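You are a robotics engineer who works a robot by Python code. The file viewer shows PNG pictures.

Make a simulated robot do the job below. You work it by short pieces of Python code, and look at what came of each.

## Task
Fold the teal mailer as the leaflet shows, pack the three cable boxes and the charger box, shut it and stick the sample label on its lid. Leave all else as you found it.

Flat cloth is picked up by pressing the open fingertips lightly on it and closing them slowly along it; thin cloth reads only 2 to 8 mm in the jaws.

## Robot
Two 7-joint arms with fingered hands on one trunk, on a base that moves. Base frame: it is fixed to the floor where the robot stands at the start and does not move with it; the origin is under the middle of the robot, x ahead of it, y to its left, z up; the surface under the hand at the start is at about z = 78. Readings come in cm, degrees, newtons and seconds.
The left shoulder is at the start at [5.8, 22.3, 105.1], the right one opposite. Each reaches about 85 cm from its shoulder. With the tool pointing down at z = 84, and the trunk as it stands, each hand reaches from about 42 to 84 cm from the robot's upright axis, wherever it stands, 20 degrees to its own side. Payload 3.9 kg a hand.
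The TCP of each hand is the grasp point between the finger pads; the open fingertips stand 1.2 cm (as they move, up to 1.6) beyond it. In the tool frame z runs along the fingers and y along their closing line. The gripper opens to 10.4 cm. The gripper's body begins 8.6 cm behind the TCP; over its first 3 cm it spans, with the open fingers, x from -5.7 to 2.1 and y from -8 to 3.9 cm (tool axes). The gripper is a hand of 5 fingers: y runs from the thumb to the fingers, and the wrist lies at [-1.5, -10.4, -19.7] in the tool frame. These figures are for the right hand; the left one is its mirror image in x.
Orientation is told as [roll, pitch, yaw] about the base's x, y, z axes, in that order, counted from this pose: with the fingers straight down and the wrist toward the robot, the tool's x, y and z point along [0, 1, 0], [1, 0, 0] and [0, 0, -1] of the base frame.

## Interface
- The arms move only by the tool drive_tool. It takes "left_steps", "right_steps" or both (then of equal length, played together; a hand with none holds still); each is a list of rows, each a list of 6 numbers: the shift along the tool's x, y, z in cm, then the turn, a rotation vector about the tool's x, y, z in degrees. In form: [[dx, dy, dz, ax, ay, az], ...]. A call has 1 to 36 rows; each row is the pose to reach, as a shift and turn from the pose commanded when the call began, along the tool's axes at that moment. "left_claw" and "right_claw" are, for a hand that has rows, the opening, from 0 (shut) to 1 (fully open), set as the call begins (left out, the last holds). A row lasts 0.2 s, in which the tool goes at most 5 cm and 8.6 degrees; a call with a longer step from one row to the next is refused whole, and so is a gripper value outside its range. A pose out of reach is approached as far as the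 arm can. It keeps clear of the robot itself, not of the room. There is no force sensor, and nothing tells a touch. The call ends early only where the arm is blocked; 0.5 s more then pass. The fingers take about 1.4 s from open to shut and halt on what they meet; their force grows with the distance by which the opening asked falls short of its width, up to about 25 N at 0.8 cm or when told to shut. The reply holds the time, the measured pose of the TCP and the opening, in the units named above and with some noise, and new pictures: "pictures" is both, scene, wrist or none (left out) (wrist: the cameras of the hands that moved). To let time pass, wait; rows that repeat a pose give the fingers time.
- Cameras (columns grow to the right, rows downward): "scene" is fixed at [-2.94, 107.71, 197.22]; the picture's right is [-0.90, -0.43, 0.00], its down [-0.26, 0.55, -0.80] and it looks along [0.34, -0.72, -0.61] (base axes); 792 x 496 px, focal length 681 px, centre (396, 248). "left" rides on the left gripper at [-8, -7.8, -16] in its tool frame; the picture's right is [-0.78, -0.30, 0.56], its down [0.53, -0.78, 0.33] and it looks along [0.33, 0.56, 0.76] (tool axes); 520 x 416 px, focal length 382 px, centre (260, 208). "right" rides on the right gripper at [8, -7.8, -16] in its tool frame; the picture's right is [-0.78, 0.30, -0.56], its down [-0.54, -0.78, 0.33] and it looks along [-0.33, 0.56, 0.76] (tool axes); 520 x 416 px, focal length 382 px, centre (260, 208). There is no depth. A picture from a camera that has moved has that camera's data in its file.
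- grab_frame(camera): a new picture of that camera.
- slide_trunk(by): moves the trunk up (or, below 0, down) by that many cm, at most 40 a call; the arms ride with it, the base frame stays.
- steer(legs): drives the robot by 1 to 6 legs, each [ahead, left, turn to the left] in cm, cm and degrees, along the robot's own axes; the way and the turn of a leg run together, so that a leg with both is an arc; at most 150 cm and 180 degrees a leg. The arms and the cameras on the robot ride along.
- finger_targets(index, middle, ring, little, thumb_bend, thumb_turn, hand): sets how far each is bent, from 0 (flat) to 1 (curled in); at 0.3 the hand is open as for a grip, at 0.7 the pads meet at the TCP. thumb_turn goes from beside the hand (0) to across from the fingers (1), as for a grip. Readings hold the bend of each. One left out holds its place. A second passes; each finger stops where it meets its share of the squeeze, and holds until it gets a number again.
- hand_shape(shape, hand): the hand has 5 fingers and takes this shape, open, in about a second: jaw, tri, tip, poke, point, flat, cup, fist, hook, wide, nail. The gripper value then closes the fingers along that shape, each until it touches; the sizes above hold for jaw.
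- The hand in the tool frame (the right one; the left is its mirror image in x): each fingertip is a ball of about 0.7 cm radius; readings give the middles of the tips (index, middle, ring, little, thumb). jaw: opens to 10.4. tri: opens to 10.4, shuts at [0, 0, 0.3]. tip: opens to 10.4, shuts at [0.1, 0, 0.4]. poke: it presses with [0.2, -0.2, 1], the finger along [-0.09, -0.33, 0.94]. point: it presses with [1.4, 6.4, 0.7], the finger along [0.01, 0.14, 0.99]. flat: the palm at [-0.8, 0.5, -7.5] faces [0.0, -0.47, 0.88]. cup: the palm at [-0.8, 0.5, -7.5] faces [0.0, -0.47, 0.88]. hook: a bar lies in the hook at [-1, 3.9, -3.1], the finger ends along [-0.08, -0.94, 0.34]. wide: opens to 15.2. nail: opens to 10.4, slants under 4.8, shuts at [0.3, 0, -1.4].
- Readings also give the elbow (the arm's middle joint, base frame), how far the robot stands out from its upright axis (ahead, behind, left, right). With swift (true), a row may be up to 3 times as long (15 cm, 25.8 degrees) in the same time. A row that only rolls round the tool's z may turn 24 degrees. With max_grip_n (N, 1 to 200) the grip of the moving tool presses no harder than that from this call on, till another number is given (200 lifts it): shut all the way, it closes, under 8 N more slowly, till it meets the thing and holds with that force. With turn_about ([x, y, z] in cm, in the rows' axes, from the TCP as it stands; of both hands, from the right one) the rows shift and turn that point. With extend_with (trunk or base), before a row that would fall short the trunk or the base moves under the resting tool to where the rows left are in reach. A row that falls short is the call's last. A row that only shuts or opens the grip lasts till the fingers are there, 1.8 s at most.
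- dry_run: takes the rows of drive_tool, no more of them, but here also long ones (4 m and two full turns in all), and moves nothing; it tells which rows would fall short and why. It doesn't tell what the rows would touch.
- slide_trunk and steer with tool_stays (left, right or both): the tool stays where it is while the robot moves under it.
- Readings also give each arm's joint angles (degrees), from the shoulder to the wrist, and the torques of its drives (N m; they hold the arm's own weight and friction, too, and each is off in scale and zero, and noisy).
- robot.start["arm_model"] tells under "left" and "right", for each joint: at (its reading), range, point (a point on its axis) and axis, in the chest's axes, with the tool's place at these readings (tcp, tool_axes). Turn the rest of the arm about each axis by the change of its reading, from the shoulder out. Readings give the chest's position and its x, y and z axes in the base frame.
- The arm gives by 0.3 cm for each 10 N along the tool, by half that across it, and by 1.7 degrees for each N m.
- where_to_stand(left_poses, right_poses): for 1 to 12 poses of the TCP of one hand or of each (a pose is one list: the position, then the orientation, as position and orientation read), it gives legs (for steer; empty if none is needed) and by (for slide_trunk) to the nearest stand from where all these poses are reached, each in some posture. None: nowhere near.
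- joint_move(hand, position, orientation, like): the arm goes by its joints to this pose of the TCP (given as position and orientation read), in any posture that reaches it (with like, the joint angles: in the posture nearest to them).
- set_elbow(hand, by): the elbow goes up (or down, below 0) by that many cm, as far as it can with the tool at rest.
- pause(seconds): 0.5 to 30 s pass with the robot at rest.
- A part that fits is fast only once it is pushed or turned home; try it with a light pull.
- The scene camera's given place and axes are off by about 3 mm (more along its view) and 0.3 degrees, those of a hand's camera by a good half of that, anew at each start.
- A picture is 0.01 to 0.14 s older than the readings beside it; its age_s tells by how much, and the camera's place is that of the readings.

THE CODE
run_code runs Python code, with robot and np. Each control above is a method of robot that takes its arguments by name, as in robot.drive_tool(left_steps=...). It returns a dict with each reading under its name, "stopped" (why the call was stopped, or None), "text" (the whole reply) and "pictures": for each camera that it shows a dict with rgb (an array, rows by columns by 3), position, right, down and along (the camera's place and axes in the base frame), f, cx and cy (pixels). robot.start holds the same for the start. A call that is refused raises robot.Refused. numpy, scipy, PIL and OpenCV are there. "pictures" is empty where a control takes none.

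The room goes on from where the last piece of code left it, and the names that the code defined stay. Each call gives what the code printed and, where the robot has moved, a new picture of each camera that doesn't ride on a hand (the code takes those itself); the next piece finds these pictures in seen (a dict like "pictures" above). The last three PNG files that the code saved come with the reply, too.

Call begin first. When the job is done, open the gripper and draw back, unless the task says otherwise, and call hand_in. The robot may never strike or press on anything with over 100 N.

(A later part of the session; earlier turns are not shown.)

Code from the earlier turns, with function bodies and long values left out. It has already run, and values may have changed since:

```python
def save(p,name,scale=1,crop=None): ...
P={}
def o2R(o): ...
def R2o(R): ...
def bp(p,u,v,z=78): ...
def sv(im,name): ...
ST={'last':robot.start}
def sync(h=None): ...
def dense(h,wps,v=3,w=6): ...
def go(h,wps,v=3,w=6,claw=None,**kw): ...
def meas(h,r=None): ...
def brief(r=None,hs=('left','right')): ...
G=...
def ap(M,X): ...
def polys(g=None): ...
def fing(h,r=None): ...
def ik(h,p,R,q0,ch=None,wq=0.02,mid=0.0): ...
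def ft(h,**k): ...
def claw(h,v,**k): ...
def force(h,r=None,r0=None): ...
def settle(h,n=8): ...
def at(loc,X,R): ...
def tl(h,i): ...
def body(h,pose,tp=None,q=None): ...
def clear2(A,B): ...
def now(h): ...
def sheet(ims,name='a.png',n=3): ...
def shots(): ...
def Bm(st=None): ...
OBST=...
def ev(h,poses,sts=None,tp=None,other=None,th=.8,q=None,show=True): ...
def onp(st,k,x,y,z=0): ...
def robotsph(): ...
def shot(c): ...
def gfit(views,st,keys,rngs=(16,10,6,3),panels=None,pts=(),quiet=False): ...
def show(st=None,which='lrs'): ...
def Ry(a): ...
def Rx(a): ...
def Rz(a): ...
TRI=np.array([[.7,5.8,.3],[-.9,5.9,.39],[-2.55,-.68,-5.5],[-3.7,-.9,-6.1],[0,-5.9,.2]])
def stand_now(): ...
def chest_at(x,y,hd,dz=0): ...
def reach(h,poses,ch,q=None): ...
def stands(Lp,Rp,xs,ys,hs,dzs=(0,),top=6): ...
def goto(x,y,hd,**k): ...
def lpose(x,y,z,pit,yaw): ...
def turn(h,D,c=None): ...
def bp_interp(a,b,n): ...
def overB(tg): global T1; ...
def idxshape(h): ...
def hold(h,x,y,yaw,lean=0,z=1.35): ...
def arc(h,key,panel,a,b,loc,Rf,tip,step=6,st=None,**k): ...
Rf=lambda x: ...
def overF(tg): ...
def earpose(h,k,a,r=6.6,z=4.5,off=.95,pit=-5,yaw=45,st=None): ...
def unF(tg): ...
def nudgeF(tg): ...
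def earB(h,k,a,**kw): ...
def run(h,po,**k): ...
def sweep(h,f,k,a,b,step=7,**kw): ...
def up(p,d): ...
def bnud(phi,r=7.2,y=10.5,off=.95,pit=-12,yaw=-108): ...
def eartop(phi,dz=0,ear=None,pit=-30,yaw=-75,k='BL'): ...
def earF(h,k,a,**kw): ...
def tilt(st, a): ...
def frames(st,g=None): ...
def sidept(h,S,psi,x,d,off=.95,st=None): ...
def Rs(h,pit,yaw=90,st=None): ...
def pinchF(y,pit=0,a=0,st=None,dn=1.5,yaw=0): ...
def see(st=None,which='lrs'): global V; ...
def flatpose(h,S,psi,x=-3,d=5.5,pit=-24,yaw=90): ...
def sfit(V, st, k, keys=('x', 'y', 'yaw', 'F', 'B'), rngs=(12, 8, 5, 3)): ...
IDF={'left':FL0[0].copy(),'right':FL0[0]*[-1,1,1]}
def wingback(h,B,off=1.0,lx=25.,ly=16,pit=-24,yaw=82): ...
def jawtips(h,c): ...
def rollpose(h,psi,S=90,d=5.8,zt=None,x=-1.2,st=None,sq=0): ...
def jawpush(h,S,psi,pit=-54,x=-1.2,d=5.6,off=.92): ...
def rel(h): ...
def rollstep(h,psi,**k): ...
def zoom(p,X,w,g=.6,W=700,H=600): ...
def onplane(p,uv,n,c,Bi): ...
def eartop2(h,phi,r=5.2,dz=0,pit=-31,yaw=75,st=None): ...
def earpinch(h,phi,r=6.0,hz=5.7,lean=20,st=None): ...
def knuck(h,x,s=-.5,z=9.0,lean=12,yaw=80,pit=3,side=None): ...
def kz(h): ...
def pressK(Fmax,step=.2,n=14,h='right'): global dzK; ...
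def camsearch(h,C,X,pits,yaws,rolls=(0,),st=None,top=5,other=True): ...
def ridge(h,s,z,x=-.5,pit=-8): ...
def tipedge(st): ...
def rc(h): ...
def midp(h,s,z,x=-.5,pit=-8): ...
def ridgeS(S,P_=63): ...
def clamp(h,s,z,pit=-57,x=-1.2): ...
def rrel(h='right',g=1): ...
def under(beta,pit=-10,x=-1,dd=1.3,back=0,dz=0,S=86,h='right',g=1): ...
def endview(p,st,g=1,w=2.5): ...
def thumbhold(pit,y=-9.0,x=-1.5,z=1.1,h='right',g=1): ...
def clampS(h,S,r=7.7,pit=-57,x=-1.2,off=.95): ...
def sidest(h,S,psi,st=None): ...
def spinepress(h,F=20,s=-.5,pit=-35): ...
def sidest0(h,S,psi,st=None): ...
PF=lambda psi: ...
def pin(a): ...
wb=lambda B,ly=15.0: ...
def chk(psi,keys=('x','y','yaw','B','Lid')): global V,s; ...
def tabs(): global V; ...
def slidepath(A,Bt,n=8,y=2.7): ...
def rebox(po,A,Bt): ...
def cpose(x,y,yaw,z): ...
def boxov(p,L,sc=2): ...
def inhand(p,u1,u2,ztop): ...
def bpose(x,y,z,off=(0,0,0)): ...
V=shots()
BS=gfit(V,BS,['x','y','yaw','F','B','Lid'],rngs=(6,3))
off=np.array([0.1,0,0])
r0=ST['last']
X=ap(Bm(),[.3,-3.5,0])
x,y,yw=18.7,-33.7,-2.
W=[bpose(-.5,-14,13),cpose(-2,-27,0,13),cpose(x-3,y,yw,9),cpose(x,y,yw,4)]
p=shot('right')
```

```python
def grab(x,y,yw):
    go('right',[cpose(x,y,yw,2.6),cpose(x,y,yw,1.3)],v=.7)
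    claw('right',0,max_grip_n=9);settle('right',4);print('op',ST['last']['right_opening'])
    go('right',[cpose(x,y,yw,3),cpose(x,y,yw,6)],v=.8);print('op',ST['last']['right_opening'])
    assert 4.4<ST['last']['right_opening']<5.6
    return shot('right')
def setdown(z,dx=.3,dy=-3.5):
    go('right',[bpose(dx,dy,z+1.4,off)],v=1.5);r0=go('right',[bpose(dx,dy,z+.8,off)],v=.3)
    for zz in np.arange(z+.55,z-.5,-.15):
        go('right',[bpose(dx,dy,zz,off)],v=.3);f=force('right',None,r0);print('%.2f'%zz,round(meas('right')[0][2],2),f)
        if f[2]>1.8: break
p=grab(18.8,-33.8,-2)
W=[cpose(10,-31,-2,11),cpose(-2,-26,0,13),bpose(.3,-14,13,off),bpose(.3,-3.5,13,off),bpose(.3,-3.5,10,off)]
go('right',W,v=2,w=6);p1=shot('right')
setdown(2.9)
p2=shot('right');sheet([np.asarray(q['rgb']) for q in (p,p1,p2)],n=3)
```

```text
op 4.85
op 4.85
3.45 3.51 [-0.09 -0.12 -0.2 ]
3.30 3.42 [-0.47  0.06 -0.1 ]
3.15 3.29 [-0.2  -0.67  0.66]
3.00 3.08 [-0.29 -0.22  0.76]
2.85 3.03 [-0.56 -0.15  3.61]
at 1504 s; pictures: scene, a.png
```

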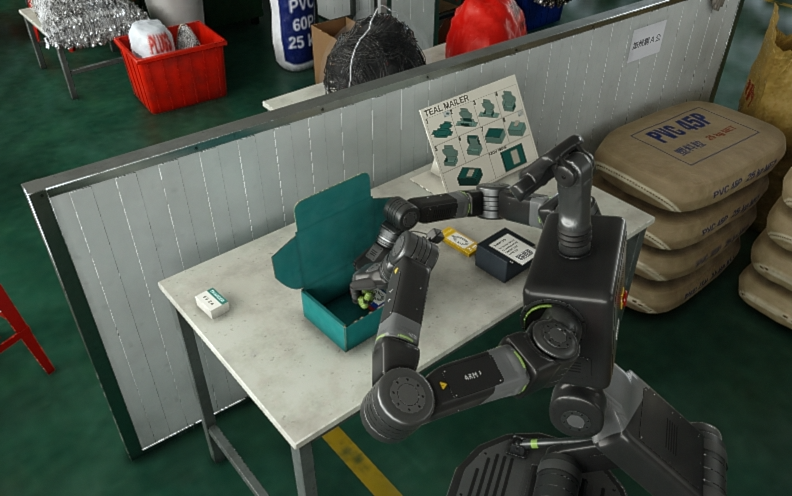

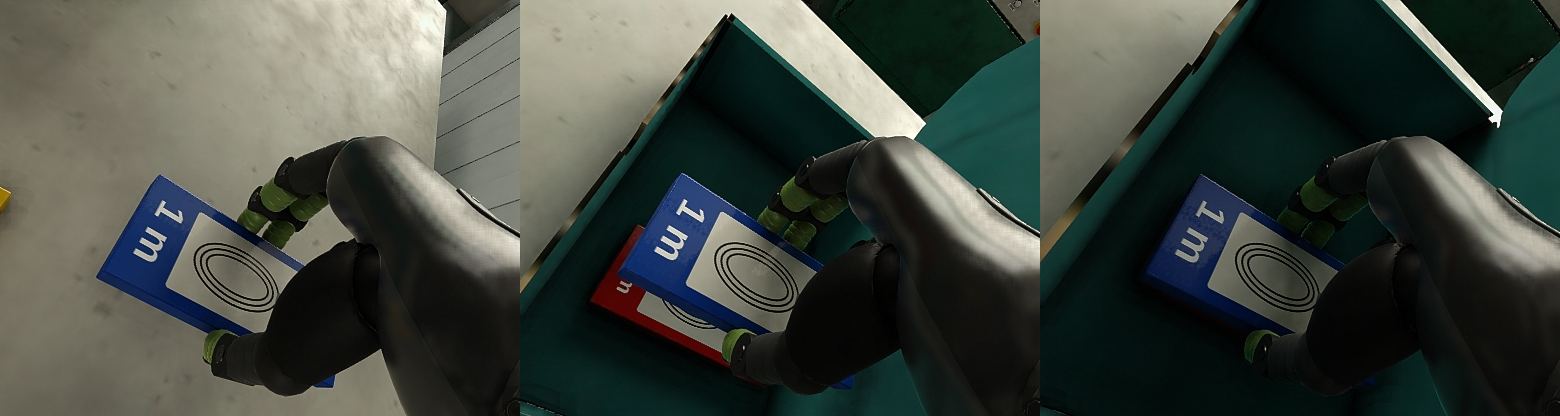

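```python
go('right',[bpose(.3,-3.5,3.0,off)],v=.3)
claw('right',.64);settle('right',3)
go('right',[bpose(.3,-3.5,6,off),bpose(-.5,-4,12.5,off)],v=1.5)
p0=shot('right')
x,y,yw=.9,-36.5,0.
W=[bpose(-.5,-14,13),cpose(-1,-27,0,13),cpose(x,y,yw,9),cpose(x,y,yw,4)]
ev('right',dense('right',W+[cpose(x,y,yw,1.3)],v=6,w=15),BS,th=2)
go('right',W,v=2.5,w=7)
p=shot('right');sv(boxov(p,[(x,y,yw,1.55,6.45,2.75)]),'r.png');brief();save(p0,'a.png')
```

```text
0 [ 80  48 -57 110  87 -74  -4] e=0.0 |   
  1 [ 79  57 -56 115  92 -73  -8] e=0.0 |   
  2 [ 76  66 -53 116  98 -72 -15] e=0.0 |   
  3 [ 72  74 -49 116 104 -71 -23] e=0.0 |   
  4 [ 66  83 -46 115 111 -71 -33] e=0.0 |   
  5 [ 60  91 -46 112 118 -67 -46] e=0.0 |   
  6 [ 57  96 -51 107 124 -64 -58] e=0.0 |   
  7 [ 53  95 -56 107 124 -57 -63] e=0.0 |   
  8 [ 51  94 -57 106 123 -54 -66] e=0.0 |  table/thumbtip:0.4 table/indextip:0.2 table/middle:1.9 table/middletip:0.2 table/index:1.8 
t=1514.1 
 l p=[-21.25  14.04  21.82] o=[-0.1  0.  10.9] op=3.67 err=[ 0.11  0.07 -0.14] aerr=0.0 j=[116  55 -78 131  82 -85  61] el=[-51  36  34]
 r p=[  0.93 -36.47   4.22] o=[-0.2  0.1 90. ] op=6.72 err=[0.03 0.03 0.22] aerr=0.2 j=[ 51  95 -53 107 123 -57 -62] el=[-22 -65  30]
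at 1514 s; pictures: scene, r.png, a.png
```

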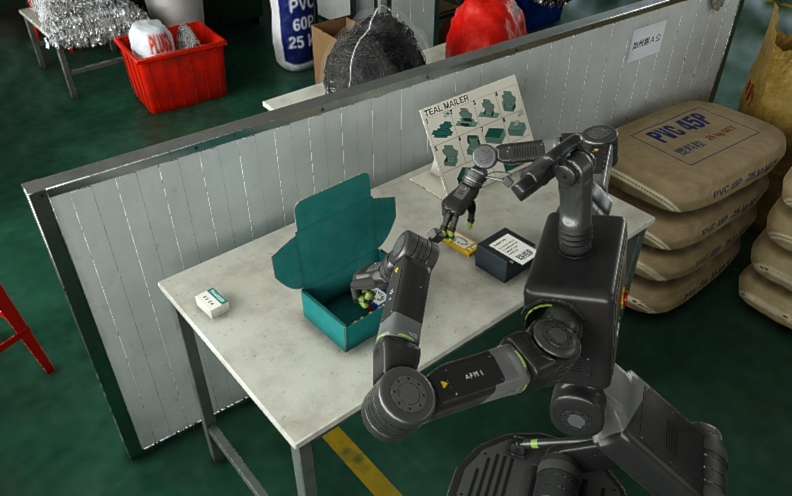

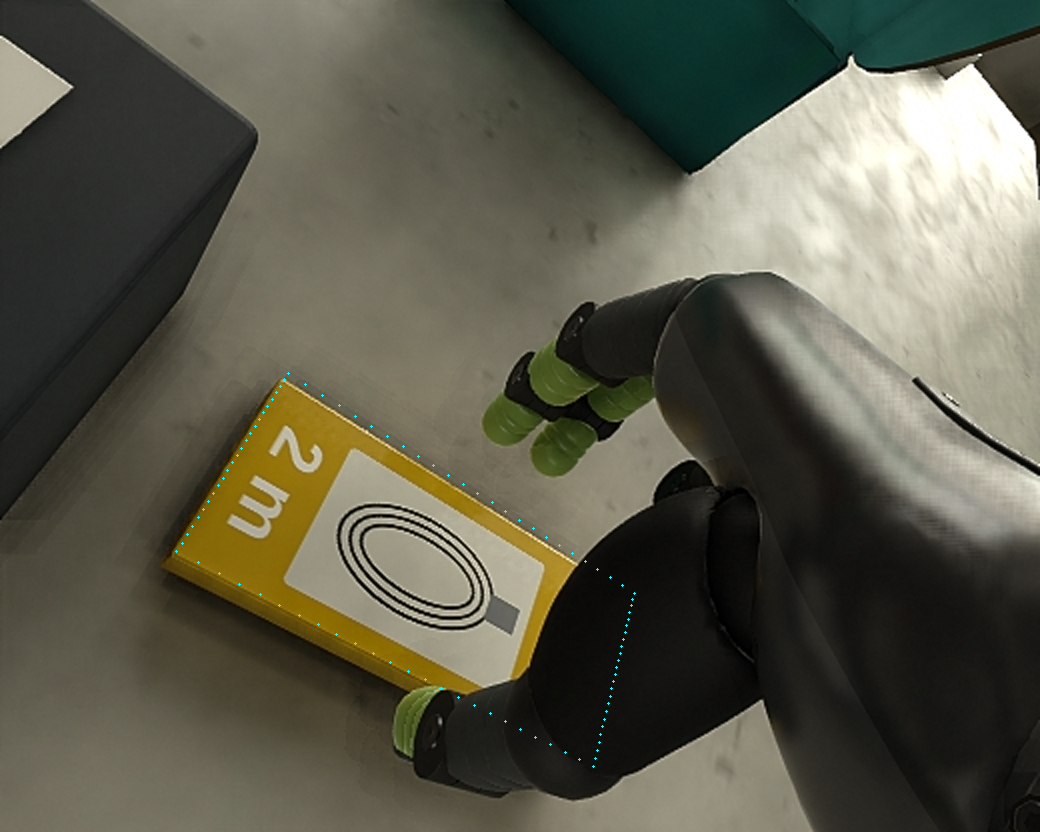

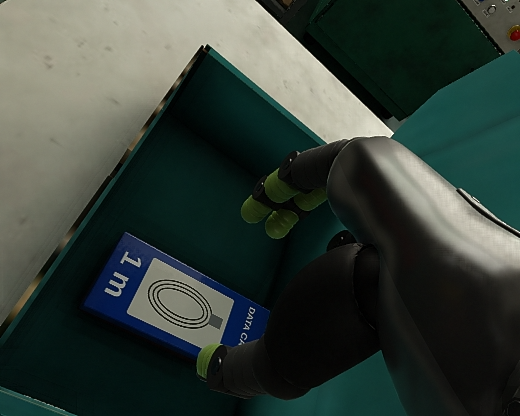

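```python
p=grab(.8,-36.55,0)
W=[cpose(1.5,-34,0,11),cpose(-1,-26,0,13),bpose(.3,-14,13,off),bpose(.3,-3.5,13,off),bpose(.3,-3.5,10,off)]
go('right',W,v=2,w=6);p1=shot('right')
setdown(4.55)
p2=shot('right');sheet([np.asarray(q['rgb']) for q in (p,p1,p2)],n=3)
```

```text
op 4.97
op 4.97
5.10 5.16 [ 0.05  0.11 -0.09]
4.95 5.11 [ 0.06 -0.41  0.08]
4.80 5.1 [-0.13  0.16 -0.05]
4.65 4.8 [-0.13  0.19 -0.  ]
4.50 4.58 [0.4  0.05 0.37]
4.35 4.54 [0.   0.22 1.76]
4.20 4.59 [ 0.06 -0.3   3.91]
at 1532 s; pictures: scene, a.png
```

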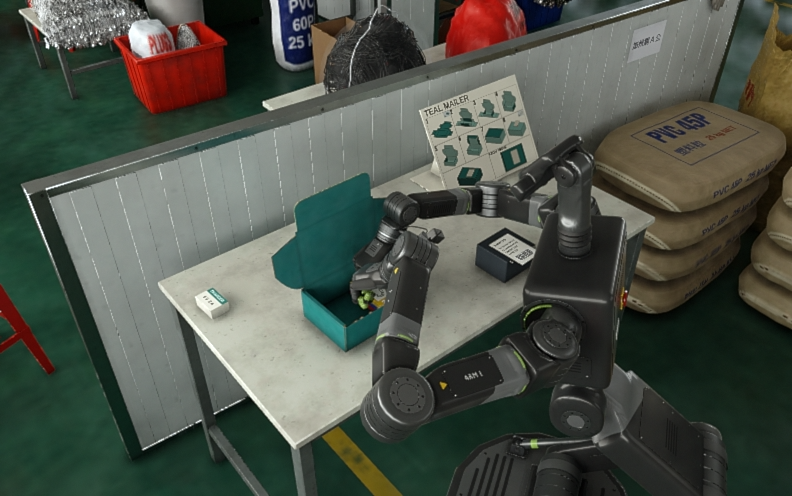

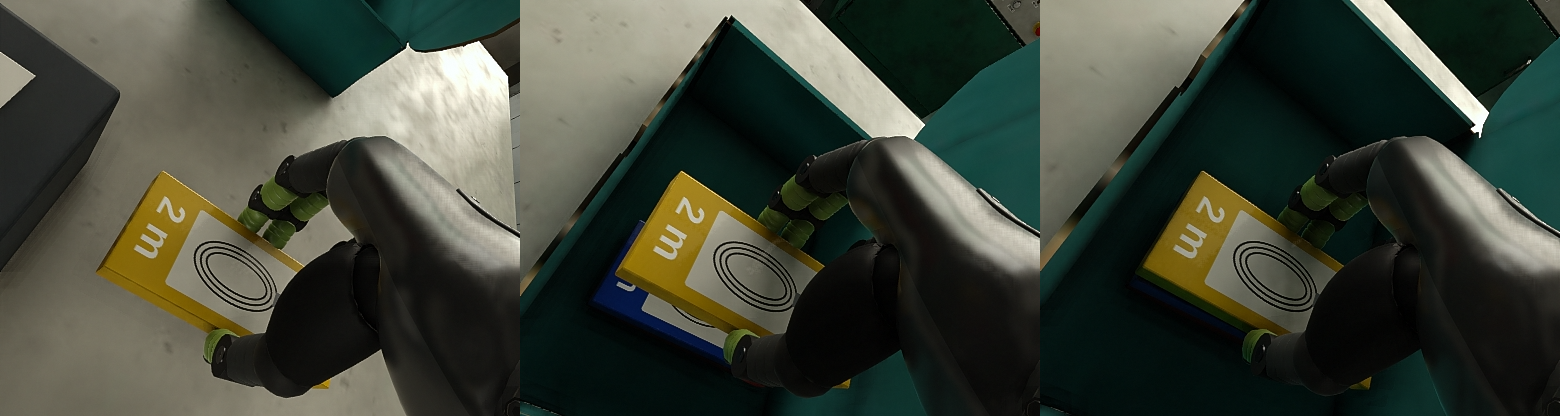

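```python
go('right',[bpose(.3,-3.5,4.5,off)],v=.3)
claw('right',.64);settle('right',3)
go('right',[bpose(.3,-3.5,8,off),bpose(-.5,-4,13,off)],v=1.5)
p0=shot('right');save(p0,'a.png',2)
Xl=np.array([-17.,-39,8.5])
for C in ([-30,-32,30],[-25,-50,30],[-15,-25,30],[-32,-39,22]):
    print(C);out=camsearch('right',np.array(C,float),Xl,range(-40,41,20),range(-20,161,20),rolls=(-20,0,20),st=BS,top=3)
```

```text
[-30, -32, 30]
[-25, -50, 30]
(10.8, 0, -20, 80, array([130., 343.]), np.float64(3.1), array([-14.9, -38.8,  17.6]), array([103., 133., -81., 133., 143., -66., -58.]), array([-44., -67.,  27.]), array([-16., -55.,  33.]))
(10.0, 0, 0, 80, array([204., 220.]), np.float64(2.4), array([-15.8, -43.7,  14. ]), array([ 90., 134., -74., 134., 131., -70., -56.]), array([-44., -67.,  32.]), array([-16., -54.,  34.]))
(8.6, -20, 0, 80, array([ 93., 156.]), np.float64(6.1), array([-10.9, -44.6,  17.7]), array([ 98., 134., -69., 135., 123., -66., -58.]), array([-44., -67.,  29.]), array([-18., -54.,  37.]))
[-15, -25, 30]
(8.4, 20, 40, 100, array([ 98., 343.]), np.float64(4.3), array([-12. , -30. ,  11.4]), array([  88.,   66.,  -69.,  123.,  108., -107.,    0.]), array([-10., -54.,  26.]), array([ -5., -25.,  32.]))
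(6.3, 20, 40, 120, array([ 42., 279.]), np.float64(6.1), array([-10.5, -28.7,  11.4]), array([  93.,   60.,  -75.,  122.,  106., -109.,  -15.]), array([ -8., -51.,  27.]), array([ -5., -22.,  32.]))
(0.5, -20, 40, 40, array([ 64., 280.]), np.float64(5.8), array([ -8.1, -36.2,  15.6]), array([ 105.,   75.,  -77.,  131.,   92., -114.,   28.]), array([-13., -58.,  30.]), array([ -8., -29.,  37.]))
[-32, -39, 22]
at 1538 s; pictures: scene, a.png
```

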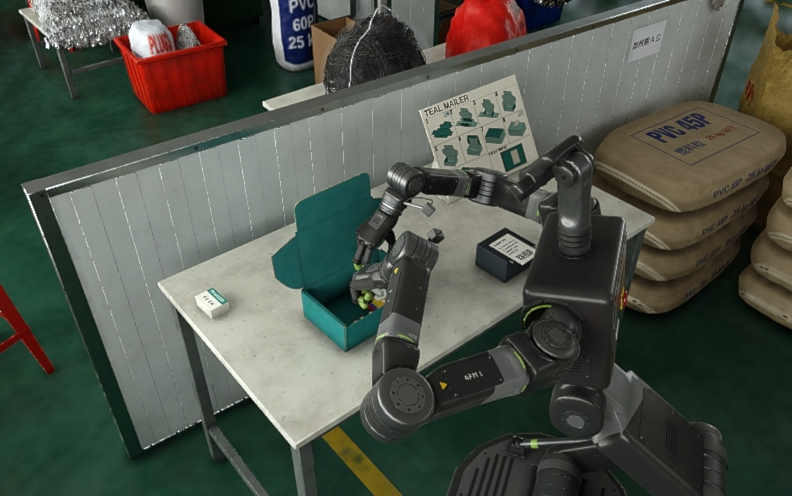

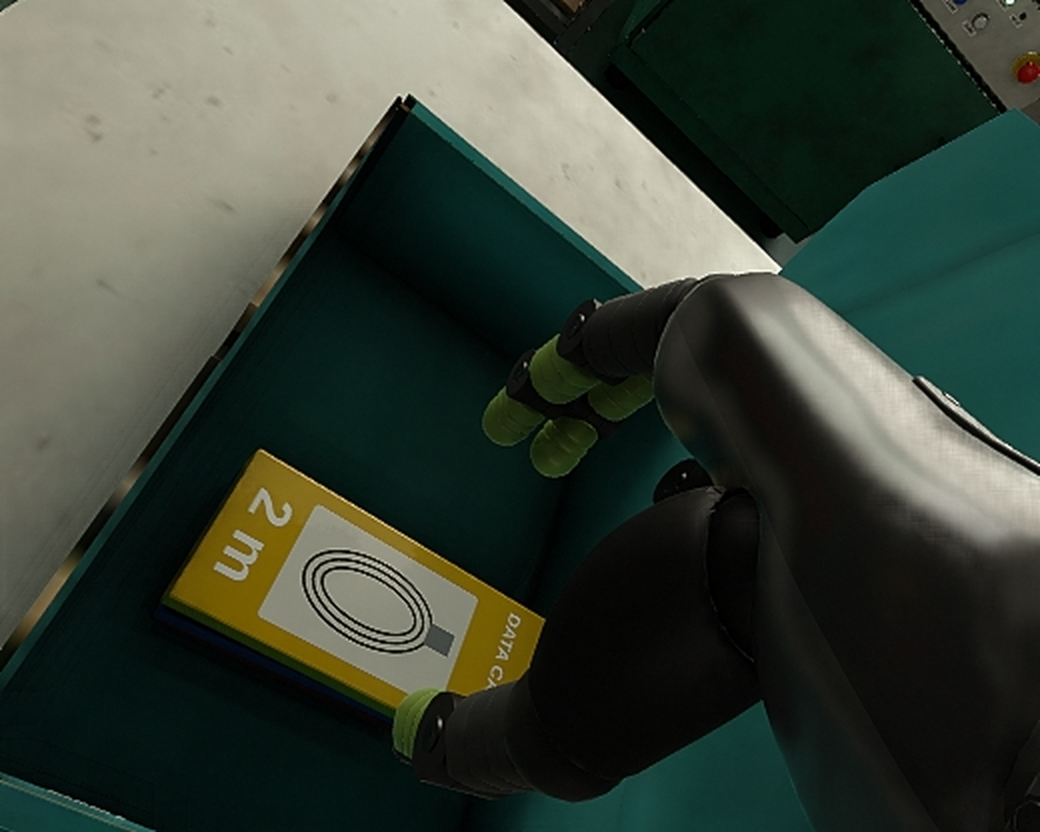

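```python
go('right',[bpose(-3,-10,17),(np.array([-8.,-22,22]),o2R([0,0,70]))],v=3)
Lp=[(np.array([25.,29.5,1.9]),o2R([0,0,0])),(np.array([25.,29.5,10]),o2R([0,0,0])),(np.array([-2.,29.5,15]),o2R([0,0,0])),(np.array([-2.,7.3,15]),o2R([0,0,0])),(np.array([-2.,7.3,2.1]),o2R([0,0,0]))]
stands(Lp,None,[-58,-54,-50],[0,10,20],[-25,-15,-5,5],top=10)
```

```text
(19.6, -50, 20, -5, 0, 20, 99)
(18.7, -54, 20, -15, 0, 19, 99)
(18.5, -50, 0, -5, 0, 19, 99)
(17.7, -54, 0, -15, 0, 18, 99)
(16.9, -58, 20, -25, 0, 17, 99)
(16.4, -54, 10, -15, 0, 16, 99)
(16.3, -58, 0, -25, 0, 16, 99)
(15.7, -50, 10, -5, 0, 16, 99)
(15.2, -58, 10, -25, 0, 15, 99)
(15.0, -50, 10, 5, 0, 15, 99)
at 1540 s; pictures: scene
```

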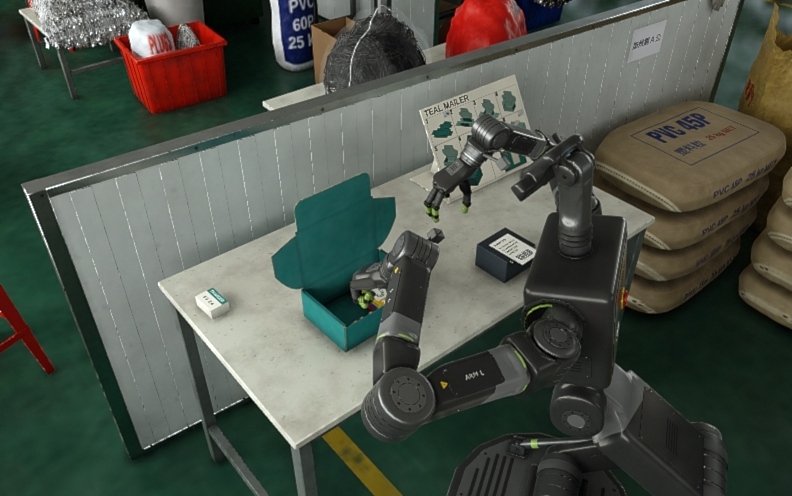

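```python
def drv(*legs):
    for l in legs:
        r=goto(*l);sync('left');sync('right')
        if r['stopped']: print('STOP',r['stopped']);break
    print(stand_now())
drv((-57,-18,-5),(-57,2,-5),(-51,2,-5))
W=[(np.array([-6.,30,18]),o2R([0,0,-5])),(np.array([14.,31,14]),o2R([0,0,0])),(np.array([23.,29.5,8]),o2R([0,0,0]))]
ev('left',dense('left',W,v=6,w=15),BS,th=2)
go('left',W,v=3,w=7,claw=.85)
p=shot('left');sv(boxov(p,[(25,29.5,0,3.1,3.65,2.6)]),'l.png');brief()
```

```text
robot at [-57.22 -18.07   0.  ] -5.199999999999999
robot at [-56.52   2.09   0.  ] -5.0
robot at [-51.14   1.75   0.  ] -5.199999999999999
[-51.14   1.75  -5.2 ]
  0 [110  63 -74 132  79 -86  58] e=0.0 |   
  1 [103  72 -69 131  77 -85  53] e=0.0 |   
  2 [ 96  80 -65 129  76 -83  48] e=0.0 |   
  3 [ 92  74 -64 120  71 -81  46] e=0.0 |   
  4 [ 90  68 -65 110  67 -80  43] e=0.0 |   
  5 [ 89  61 -65  99  64 -78  39] e=0.0 |   
  6 [ 89  54 -65  86  62 -76  34] e=0.0 |   
  7 [ 87  46 -64  73  59 -71  30] e=0.0 |   
  8 [ 86  37 -62  57  57 -66  23] e=0.0 |   
t=1550.9 
 l p=[23.15 29.32  7.96] o=[ 0.  -0.1  0.1] op=8.89 err=[ 0.15 -0.18 -0.04] aerr=0.1 j=[ 96  40 -86  58  71 -57  28] el=[-16  41  28]
 r p=[-16.63 -24.78  21.94] o=[-0.1  0.  37.5] op=6.67 err=[-0.07 -0.01 -0.05] aerr=0.0 j=[ 82  74 -39 131 100 -83  16] el=[-41 -53  27]
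at 1551 s; pictures: scene, l.png
```

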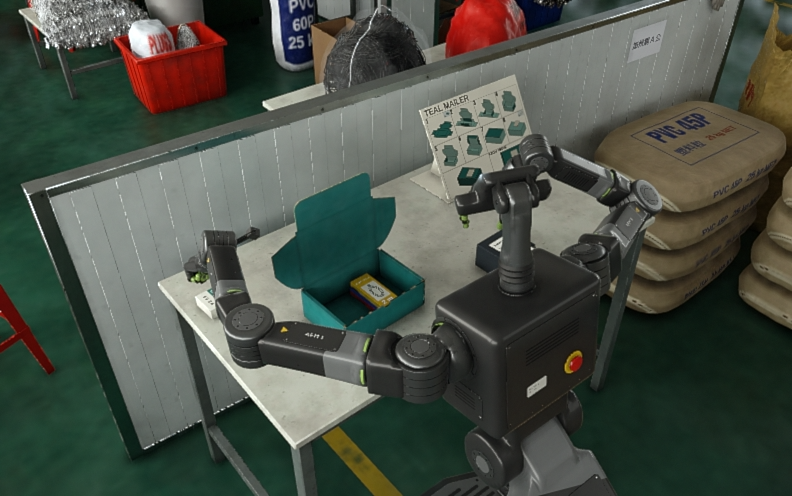

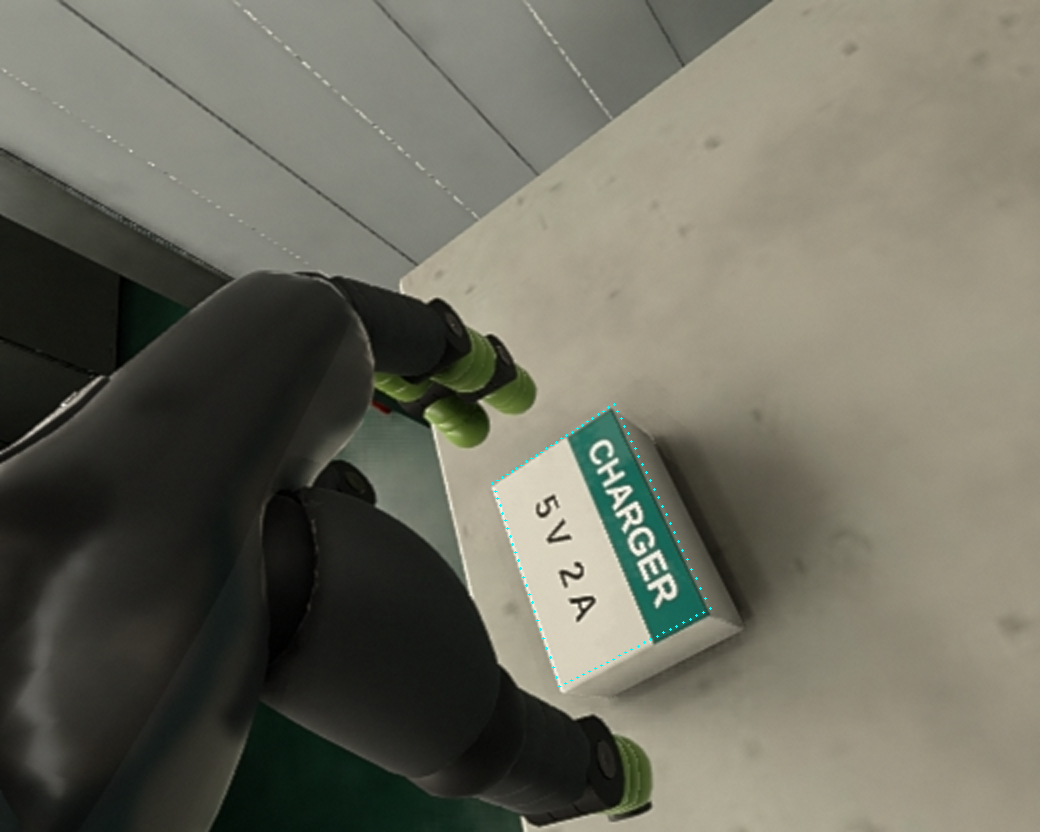

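```python
R0=o2R([0,0,0])
go('left',[(np.array([24.9,29.55,5.5]),R0),(np.array([24.9,29.55,2.0]),R0)],v=1)
claw('left',0,max_grip_n=9);settle('left',4);print(ST['last']['left_opening'])
go('left',[(np.array([24.9,29.55,4]),R0),(np.array([24,29.55,8]),R0)],v=1);print(ST['last']['left_opening'])
assert 6.3<ST['last']['left_opening']<7.6
def lpose(x,y,z): return (ap(Bm(),[x,y,z]),o2R([0,0,BS['yaw']]))
W=[(np.array([10.,31,13]),R0),(np.array([-3.,30,14]),R0),lpose(-.3,15,14),lpose(0,5,14),lpose(0,5,11)]
ev('left',dense('left',W+[lpose(0,5,2.2)],v=6,w=15),BS,th=1.6)
go('left',W,v=2,w=6)
V=shots();BS=gfit(V,BS,['x','y','yaw','F','B','Lid'],rngs=(6,3));show(BS,'l');brief()
```

```text
6.97
6.94
  0 [ 93  47 -77  71  64 -65  32] e=0.0 |   
  1 [ 90  54 -71  85  62 -71  36] e=0.0 |   
  2 [ 88  61 -68  97  63 -75  40] e=0.0 |   
  3 [ 86  66 -66 108  63 -78  45] e=0.0 |   
  4 [ 85  71 -64 117  64 -80  49] e=0.0 |   
  5 [ 84  76 -61 126  66 -81  53] e=0.0 |   
  6 [ 86  69 -64 127  63 -86  60] e=0.0 |   
  7 [ 90  61 -68 127  61 -90  66] e=0.0 |   
  8 [ 94  53 -73 125  60 -92  72] e=0.0 |   
  9 [ 99  44 -79 123  59 -94  79] e=0.0 |   
  10 [102  35 -83 119  60 -94  84] e=0.0 |   
  11 [ 99  35 -86 119  56 -92  86] e=0.0 |   
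  12 [ 93  35 -87 120  49 -90  87] e=0.0 |   
  13 [ 85  35 -87 118  41 -89  87] e=0.0 | base/middletip:0.9+ base/thumbtip:1.0+ base/indextip:0.8+ table/middletip:1.1 table/thumbtip:1.2 table/indextip:1.0 
[31, 171, 219] med 0.58 {'x': -2.22, 'y': 1.84, 'yaw': -1.36, 'F': 90.19, 'B': 86.49, 'Lid': -0.08}
t=1564.3 
 l p=[-2.16  6.55 11.04] o=[-0.1  0.  -1.5] op=7.06 err=[-0.16 -0.28  0.04] aerr=0.4 j=[103  36 -89 120  58 -90  88] el=[-15  39  30]
 r p=[-16.61 -24.67  21.97] o=[-0.1  0.  37.5] op=6.67 err=[-0.06  0.09 -0.02] aerr=0.0 j=[ 82  74 -39 131 100 -84  16] el=[-40 -53  26]
at 1564 s; pictures: scene, l.png
```

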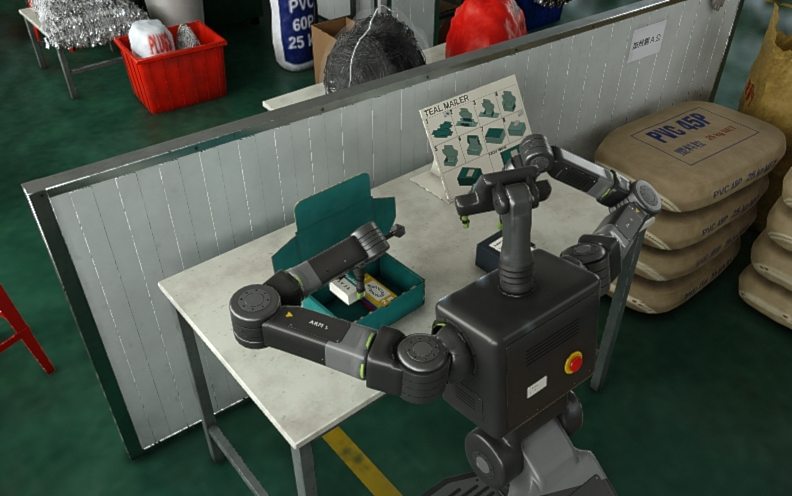

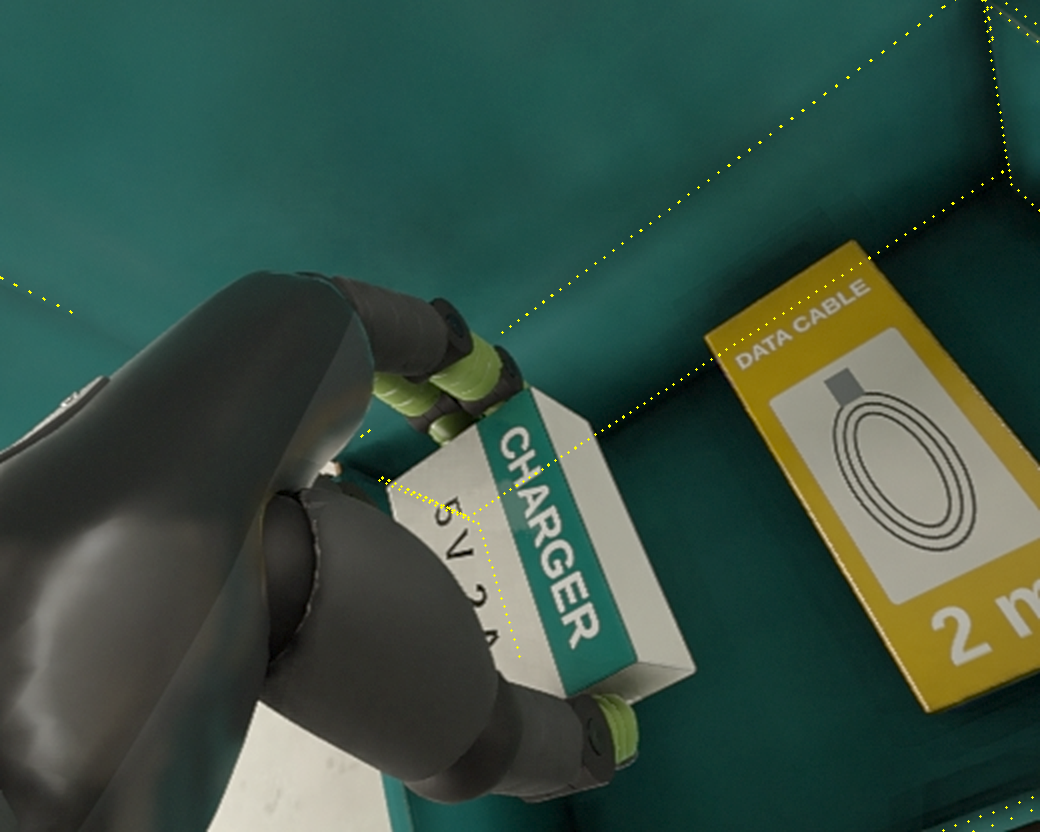

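```python
go('left',[lpose(0,4.2,6),lpose(0,4.0,3.4)],v=1.2);r0=go('left',[lpose(0,4.0,2.9)],v=.3)
for zz in np.arange(2.6,1.6,-.15):
    go('left',[lpose(0,4.0,zz)],v=.3);f=force('left',None,r0);print('%.2f'%zz,round(meas('left')[0][2],2),f)
    if f[2]>1.8: break
claw('left',.82);settle('left',3)
go('left',[lpose(0,4.0,7),lpose(-1,4.5,14)],v=1.5)
V=shots();BS=gfit(V,BS,['x','y','yaw','F','B','Lid'],rngs=(6,3));save(P['left'],'l.png',2);show(BS,'s')
```

```text
2.60 2.51 [ 1.23  0.19 -1.85]
2.45 2.23 [ 1.24 -0.41 -1.57]
2.30 2.14 [ 0.32  0.54 -0.12]
2.15 2.1 [ 0.88 -0.52 -0.36]
2.00 2.1 [0.51 0.12 3.01]
[54, 169, 229] med 0.60 {'x': -2.23, 'y': 1.83, 'yaw': -1.34, 'F': 90.77, 'B': 86.89, 'Lid': -0.63}
at 1576 s; pictures: scene, l.png, s.png
```

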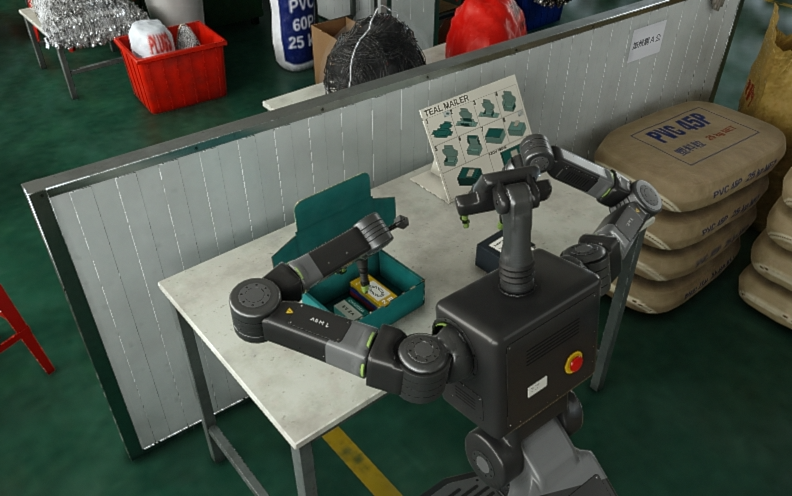

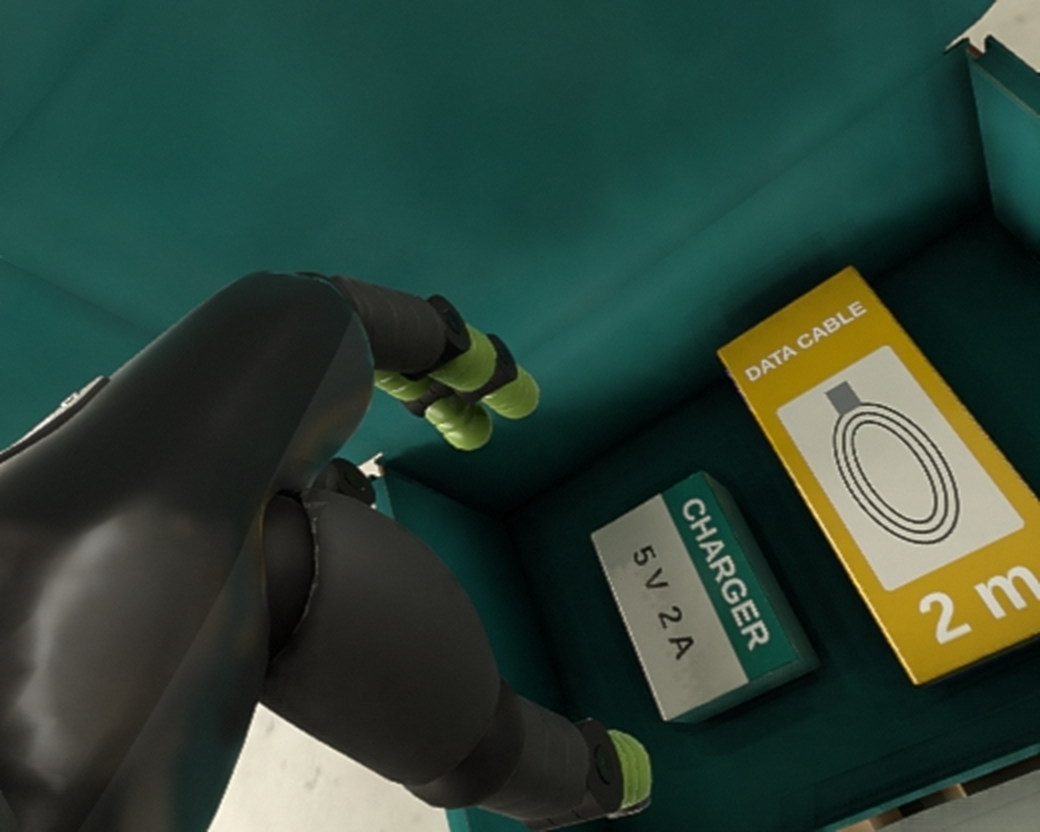

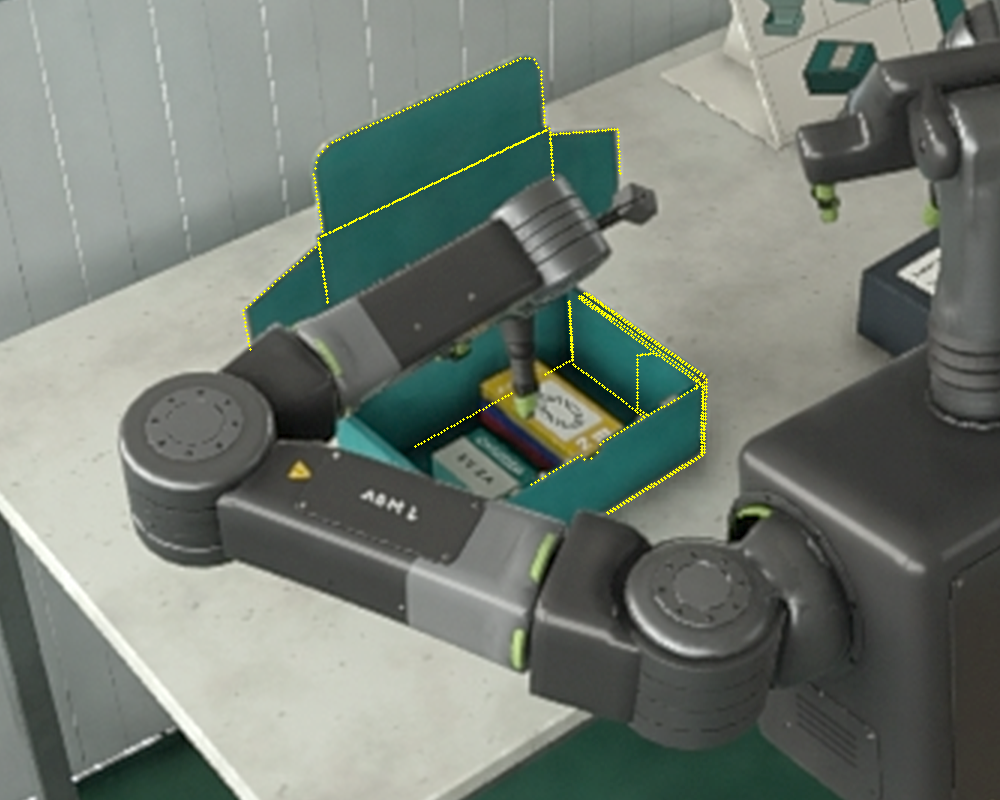

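```python
OBST.pop('charger',None)
D=polys()
for k in ['Lid','WL','T']: print(k,np.round(D[k][:,:2],2).tolist())
for k,pt in [('Lid',(16.69,11.75,0)),('PL',(8,21.45,-.19)),('IL',(8,21.8,-.19)),('F',(-16.69,5,0))]:
    print(k,ap(np.linalg.inv(Bm()),onp(BS,k,*pt)))
print(robot.start['arm_model']['left'])
```

```text
Lid [[16.69, -11.75], [33.23, -11.75], [33.23, 11.75], [16.69, 11.75]]
WL [[16.89, 11.75], [17.39, 13.55], [18.69, 15.35], [20.99, 17.35], [24.0, 19.19], [30.04, 19.19], [32.63, 11.75]]
T [[33.23, -11.28], [38.85, -11.28], [40.25, -10.68], [40.85, -9.28], [40.85, 9.28], [40.25, 10.68], [38.85, 11.28], [33.23, 11.28]]
Lid [ 8.99 11.75  8.32]
PL [ 8.   12.55  8.68]
IL [ 8.   12.01  8.49]
F [-8.44  5.    8.33]
{'at': [102.05, 2.44, -60.24, 92.8, 53.08, -114.5, 72.72], 'range': [[-66.0, 170.0], [-23.0, 147.0], [-147.0, 147.0], [2.0, 144.0], [-164.0, 164.0], [-115.0, 115.0], [-172.0, 172.0]], 'point': [[3.89, 15.56, 0.02], [3.89, 22.51, 0.0], [13.49, 22.93, 2.06], [35.76, 22.18, 7.86], [36.58, 13.78, 13.01], [34.2, -4.05, 22.96], [38.2, -4.06, 19.18]], 'axis': [[-0.0003, -1.0, 0.002], [-0.2098, 0.002, 0.9777], [-0.9769, -0.0426, -0.2095], [0.2026, -0.4977, -0.8434], [0.1159, 0.8674, -0.484], [-0.6558, -0.2991, -0.6932], [-0.7269, 0.0021, 0.6867]], 'slides': [False, False, False, False, False, False, False], 'tcp': [47.79, -5.61, 5.26], 'tool_axes': [[0.0001, 1.0, -0.0031], [0.9859, 0.0005, 0.1672], [0.1672, -0.003, -0.9859]]}
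at 1576 s; pictures: none, as the robot has not moved
```

```python
go('left',[lpose(-6,10,18),(np.array([-12.,28,22]),o2R([0,-10,-30]))],v=3)
BS.update(WL=0,WR=0,T=0)
ST0=G['a']+G['H']+G['lidL']
def tuckpinch(T,lid,lead,y=0,d=6.0,yaw=0,st=None):
    st=dict(st or BS,T=T,Lid=lid);X=onp(st,'T',ST0+d,y,-.1)
    phi=st['B']+lid+T-90
    return at([0,0,.3],X,Rz(st['yaw'])@Ry(-(phi+lead))@o2R([0,0,yaw])),st
seq=[(0,-1,20),(15,3,20),(30,6,20),(45,6,20),(60,6,18),(75,6,18),(88,6,18)]
for hh,y in (('right',-3),('left',3)):
    TP=[tuckpinch(*q,y=y) for q in seq]
    print(hh,[ (t[0][0].round(1).tolist(),round(R2o(t[0][1])[1])) for t in TP])
    tt=TRI*np.array([1 if hh=='right' else -1,1,1]);tt[:2,1]=.8;tt[4,1]=-.8
    ev(hh,[t[0] for t in TP],[t[1] for t in TP],tp=tt,th=.5)
```

```text
right [([8.3, -1.4, 31.1], -16), ([5.1, -1.3, 30.9], -35), ([2.4, -1.3, 30.1], -53), ([1.2, -1.3, 29.0], -68), ([0.3, -1.2, 27.7], -81), ([-0.3, -1.2, 26.2], -84), ([-0.4, -1.2, 24.7], -71)]
  0 [110  13 -70  86  51 -92  63] e=0.0 | T/middle:0.2- T/thumbtip:-0.1+ T/middletip:0.1- T/indextip:0.2-  
  1 [108  18 -76 108  32 -93  77] e=0.0 | T/middle:0.2- T/thumbtip:-0.1+ T/middletip:0.1- T/indextip:0.2-  
  2 [ 98  19 -78 121   4 -99  80] e=0.0 | T/middle:0.2- T/thumbtip:-0.1+ T/middletip:0.1- T/indextip:0.2-  
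  3 [ 80  17 -75 125 -28 -95  71] e=0.0 | T/middle:0.2- T/thumbtip:-0.1+ T/middletip:0.1- T/indextip:0.2-  
  4 [ 61  16 -70 123 -54 -79  68] e=0.0 | T/middle:0.3- T/thumbtip:-0.1+ T/middletip:0.2- T/indextip:0.2- printer/forearm:-2.7 
  5 [ 50  16 -68 115 -82 -67  83] e=0.0 | T/middle:0.3- T/thumbtip:-0.1+ T/middletip:0.2- T/indextip:0.2- table/forearm:-0.5 printer/forearm:-0.7 
  6 [  48   16  -70  104 -102  -69  100] e=0.0 | T/middle:0.3- T/thumbtip:-0.1+ T/middletip:0.2- T/indextip:0.2- table/forearm:-1.0 printer/forearm:-0.2 
left [([8.5, 4.6, 31.1], -16), ([5.2, 4.7, 30.9], -35), ([2.6, 4.7, 30.1], -53), ([1.3, 4.7, 29.0], -68), ([0.4, 4.8, 27.7], -81), ([-0.1, 4.8, 26.2], -84), ([-0.3, 4.8, 24.7], -71)]
  0 [117  26 -79  95  57 -90  68] e=0.0 | T/middle:0.2- T/thumbtip:-0.1+ T/middletip:0.1- T/indextip:0.2-  
  1 [113  31 -80 116  36 -95  81] e=0.0 | T/middle:0.2- T/thumbtip:-0.1+ T/middletip:0.1- T/indextip:0.2-  
  2 [ 101   31  -80  129    7 -103   82] e=0.0 | T/middle:0.2- T/thumbtip:-0.1+ T/middletip:0.1- T/indextip:0.2-  
  3 [ 81  29 -75 133 -26 -99  72] e=0.0 | T/middle:0.2- T/thumbtip:-0.1+ T/middletip:0.1- T/indextip:0.2-  
  4 [ 60  27 -68 131 -54 -83  68] e=0.0 | T/middle:0.3- T/thumbtip:-0.1+ T/middletip:0.2- T/indextip:0.2-  
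  5 [ 46  26 -63 122 -81 -70  81] e=0.0 | T/middle:0.3- T/thumbtip:-0.1+ T/middletip:0.2- T/indextip:0.2- table/forearm:-0.3 
  6 [  43   26  -64  112 -102  -70   98] e=0.0 | T/middle:0.3- T/thumbtip:-0.1+ T/middletip:0.2- T/indextip:0.2- table/forearm:-1.0
at 1578 s; pictures: scene
```

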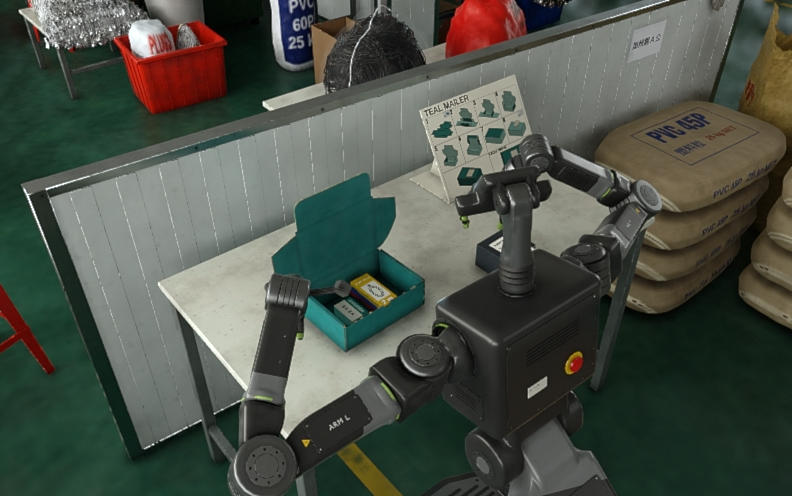

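```python
claw('left',.5,max_grip_n=200);idxshape('left')
if ST['last']['left_bend'][0]>.05: ft('left',index=0);settle('left');fing('left')
claw('right',.9,max_grip_n=200);settle('right');fing('right')
IDF['left']=tl('left',0)
def lidpt(s,y,off,lid,B=None,st=None):
    st=dict(st or BS,Lid=lid);st['B']=B or st['B']
    return onp(st,'Lid',G['a']+G['H']+s,y,off)
def backstop(h,s,y,lid,yaw,pit=-22,B=None,off=.72):
    return at(IDF[h],lidpt(s,y,off,lid,B),Rs(h,pit,yaw))
def tuckhook(T,lid,pit,y=-3,d=6.1,yaw=25,B=None,off=.95):
    st=dict(BS,T=T,Lid=lid);st['B']=B or st['B']
    return at((tl('right',0)+tl('right',1))/2,onp(st,'T',ST0+d,y,-off),Rs('right',pit,yaw)),st
BK=backstop('left',14,0.5,8,45,B=89)
seq=[(0,-1,-8,87),(0,8,-10,89),(15,8,-12,89),(30,8,-15,89),(45,8,-18,89),(60,8,-22,89),(75,8,-25,89),(92,8,-25,89)]
TH=[tuckhook(T,l,p_,B=B) for T,l,p_,B in seq]
ev('left',[BK],[dict(BS,Lid=8,B=89,T=92)],th=1.2)
qL=ik('left',*BK,np.array(ST['last']['left_joint angles']),mid=.03)[0]
ev('right',[t[0] for t in TH],[t[1] for t in TH],other=body('left',BK,q=qL),th=.6)
```

```text
left fingers op 8.52 bend [0.01, 0.93, 0.95, 0.96, 1.0, 1.0] tips [[-1.18, 9.59, -2.53], [0.93, -0.36, -4.59], [2.51, -0.66, -5.54], [3.65, -0.83, -6.23], [-0.64, -0.28, -4.13]]
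right tri op 9.39 bend [0.34, 0.34, 0.95, 0.96, 0.33, 0.98] tips [[0.95, 5.4, 0.39], [-0.81, 5.36, 0.41], [-2.5, -0.73, -5.58], [-3.56, -0.91, -6.21], [0.07, -5.37, 0.25]]
  0 [ 91  59 -76 124  63 -45  33] e=0.0 | Lid/index:0.2+ Lid/indextip:0.0+ T/thumb:1.1- T/little:-0.5- T/palm:0.0- T/indextip:0.0+ T/middle:-0.7- T/index:-0.8- T/ring:-0.9-  
  0 [107  22 -63  91  69 -85  38] e=0.0 | T/middle:0.5- T/index:-0.1- T/middletip:0.5- T/indextip:-0.2-  (8.1, 'indextip', 'index')
  1 [110  27 -67 103  72 -84  47] e=0.0 | T/index:0.2- T/indextip:-0.1-  (6.4, 'indextip', 'index')
  2 [111  30 -69 109  71 -82  51] e=0.0 | T/middletip:0.6- T/index:0.6- T/indextip:-0.1-  (6.0, 'indextip', 'index')
  3 [111  32 -70 115  68 -80  56] e=0.0 | T/middletip:0.5- T/indextip:-0.0-  (5.7, 'indextip', 'index')
  4 [110  34 -70 121  64 -79  60] e=0.0 | T/middletip:0.5- T/indextip:0.0-  (5.4, 'indextip', 'index')
  5 [106  36 -71 127  57 -78  65] e=0.0 | T/middletip:0.4- T/indextip:0.1-  (5.2, 'indextip', 'index')
  6 [103  37 -71 132  49 -78  68] e=0.0 | T/middletip:0.3- T/indextip:0.2-  (5.1, 'indextip', 'index')
  7 [ 99  37 -72 133  46 -78  68] e=0.0 | T/middletip:0.2- T/indextip:0.3-  (5.1, 'indextip', 'index')
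at 1591 s; pictures: scene
```

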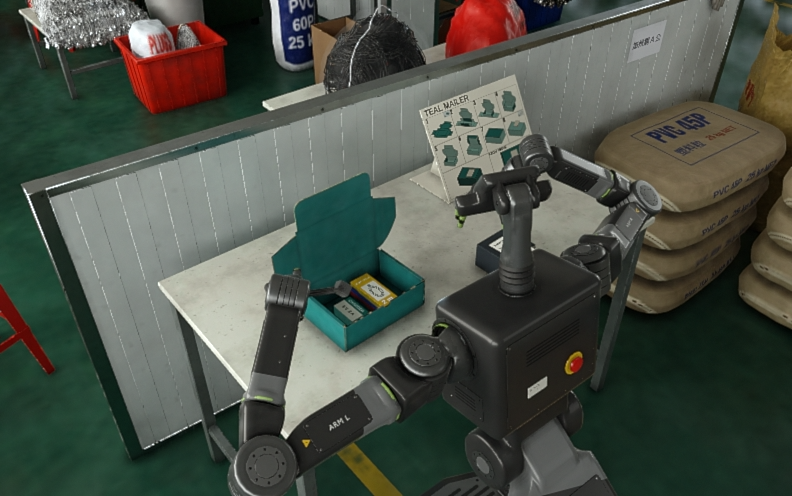

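```python
for s_,pit,yw in [(14,-38,35),(13.3,-35,30),(13.5,-42,35),(13,-32,35)]:
    BK=backstop('left',s_,0.5,8,yw,pit,B=89);print(s_,pit,yw)
    ev('left',[BK],[dict(BS,Lid=8,B=89,T=92)],th=1.2)
    qL=ik('left',*BK,np.array(ST['last']['left_joint angles']),mid=.03)
    print('   elbow',qL[2][3].round(),[clear2(body('right',t[0]),body('left',BK,q=qL[0]))[0] for t in TH])
```

```text
14 -38 35
  0 [ 77  58 -76 132  15 -45  68] e=0.0 | Lid/index:0.7+ Lid/indextip:0.0+ T/little:-0.1+ T/palm:-0.7+ T/indextip:0.3+ T/middle:-0.5+ T/index:-0.8- T/ring:-0.2+  
   elbow [-24.  49.  22.] [8.6, 6.9, 6.7, 6.3, 5.8, 5.3, 4.9, 4.6]
13.3 -35 30
  0 [ 79  55 -77 134  16 -56  70] e=0.0 | Lid/index:0.8+ Lid/indextip:0.0+ T/little:-0.0+ T/palm:-0.6+ T/indextip:0.9+ T/middle:-0.3+ T/index:-0.4+ T/ring:-0.0+  
   elbow [-23.  48.  22.] [9.0, 7.4, 7.1, 6.5, 5.9, 5.3, 4.8, 4.4]
13.5 -42 35
  0 [ 72  58 -75 131   5 -42  73] e=0.0 | Lid/index:0.8+ Lid/indextip:0.0+ T/little:1.1+ T/palm:0.4+ T/indextip:0.9+ T/middle:0.6+ T/index:-0.1+ T/ring:0.9+  
   elbow [-25.  49.  20.] [9.1, 7.5, 7.3, 6.9, 6.4, 5.8, 5.2, 4.8]
13 -32 35
  0 [ 82  58 -77 132  26 -48  62] e=0.0 | Lid/index:0.6+ Lid/indextip:0.0+ T/little:-0.1+ T/palm:-0.7+ T/indextip:1.2+ T/middle:-0.3+ T/index:-0.2+ T/ring:-0.1+  
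   elbow [-24.  49.  23.] [9.1, 7.6, 7.3, 6.7, 6.2, 5.6, 5.2, 4.8]
at 1591 s; pictures: none, as the robot has not moved
```

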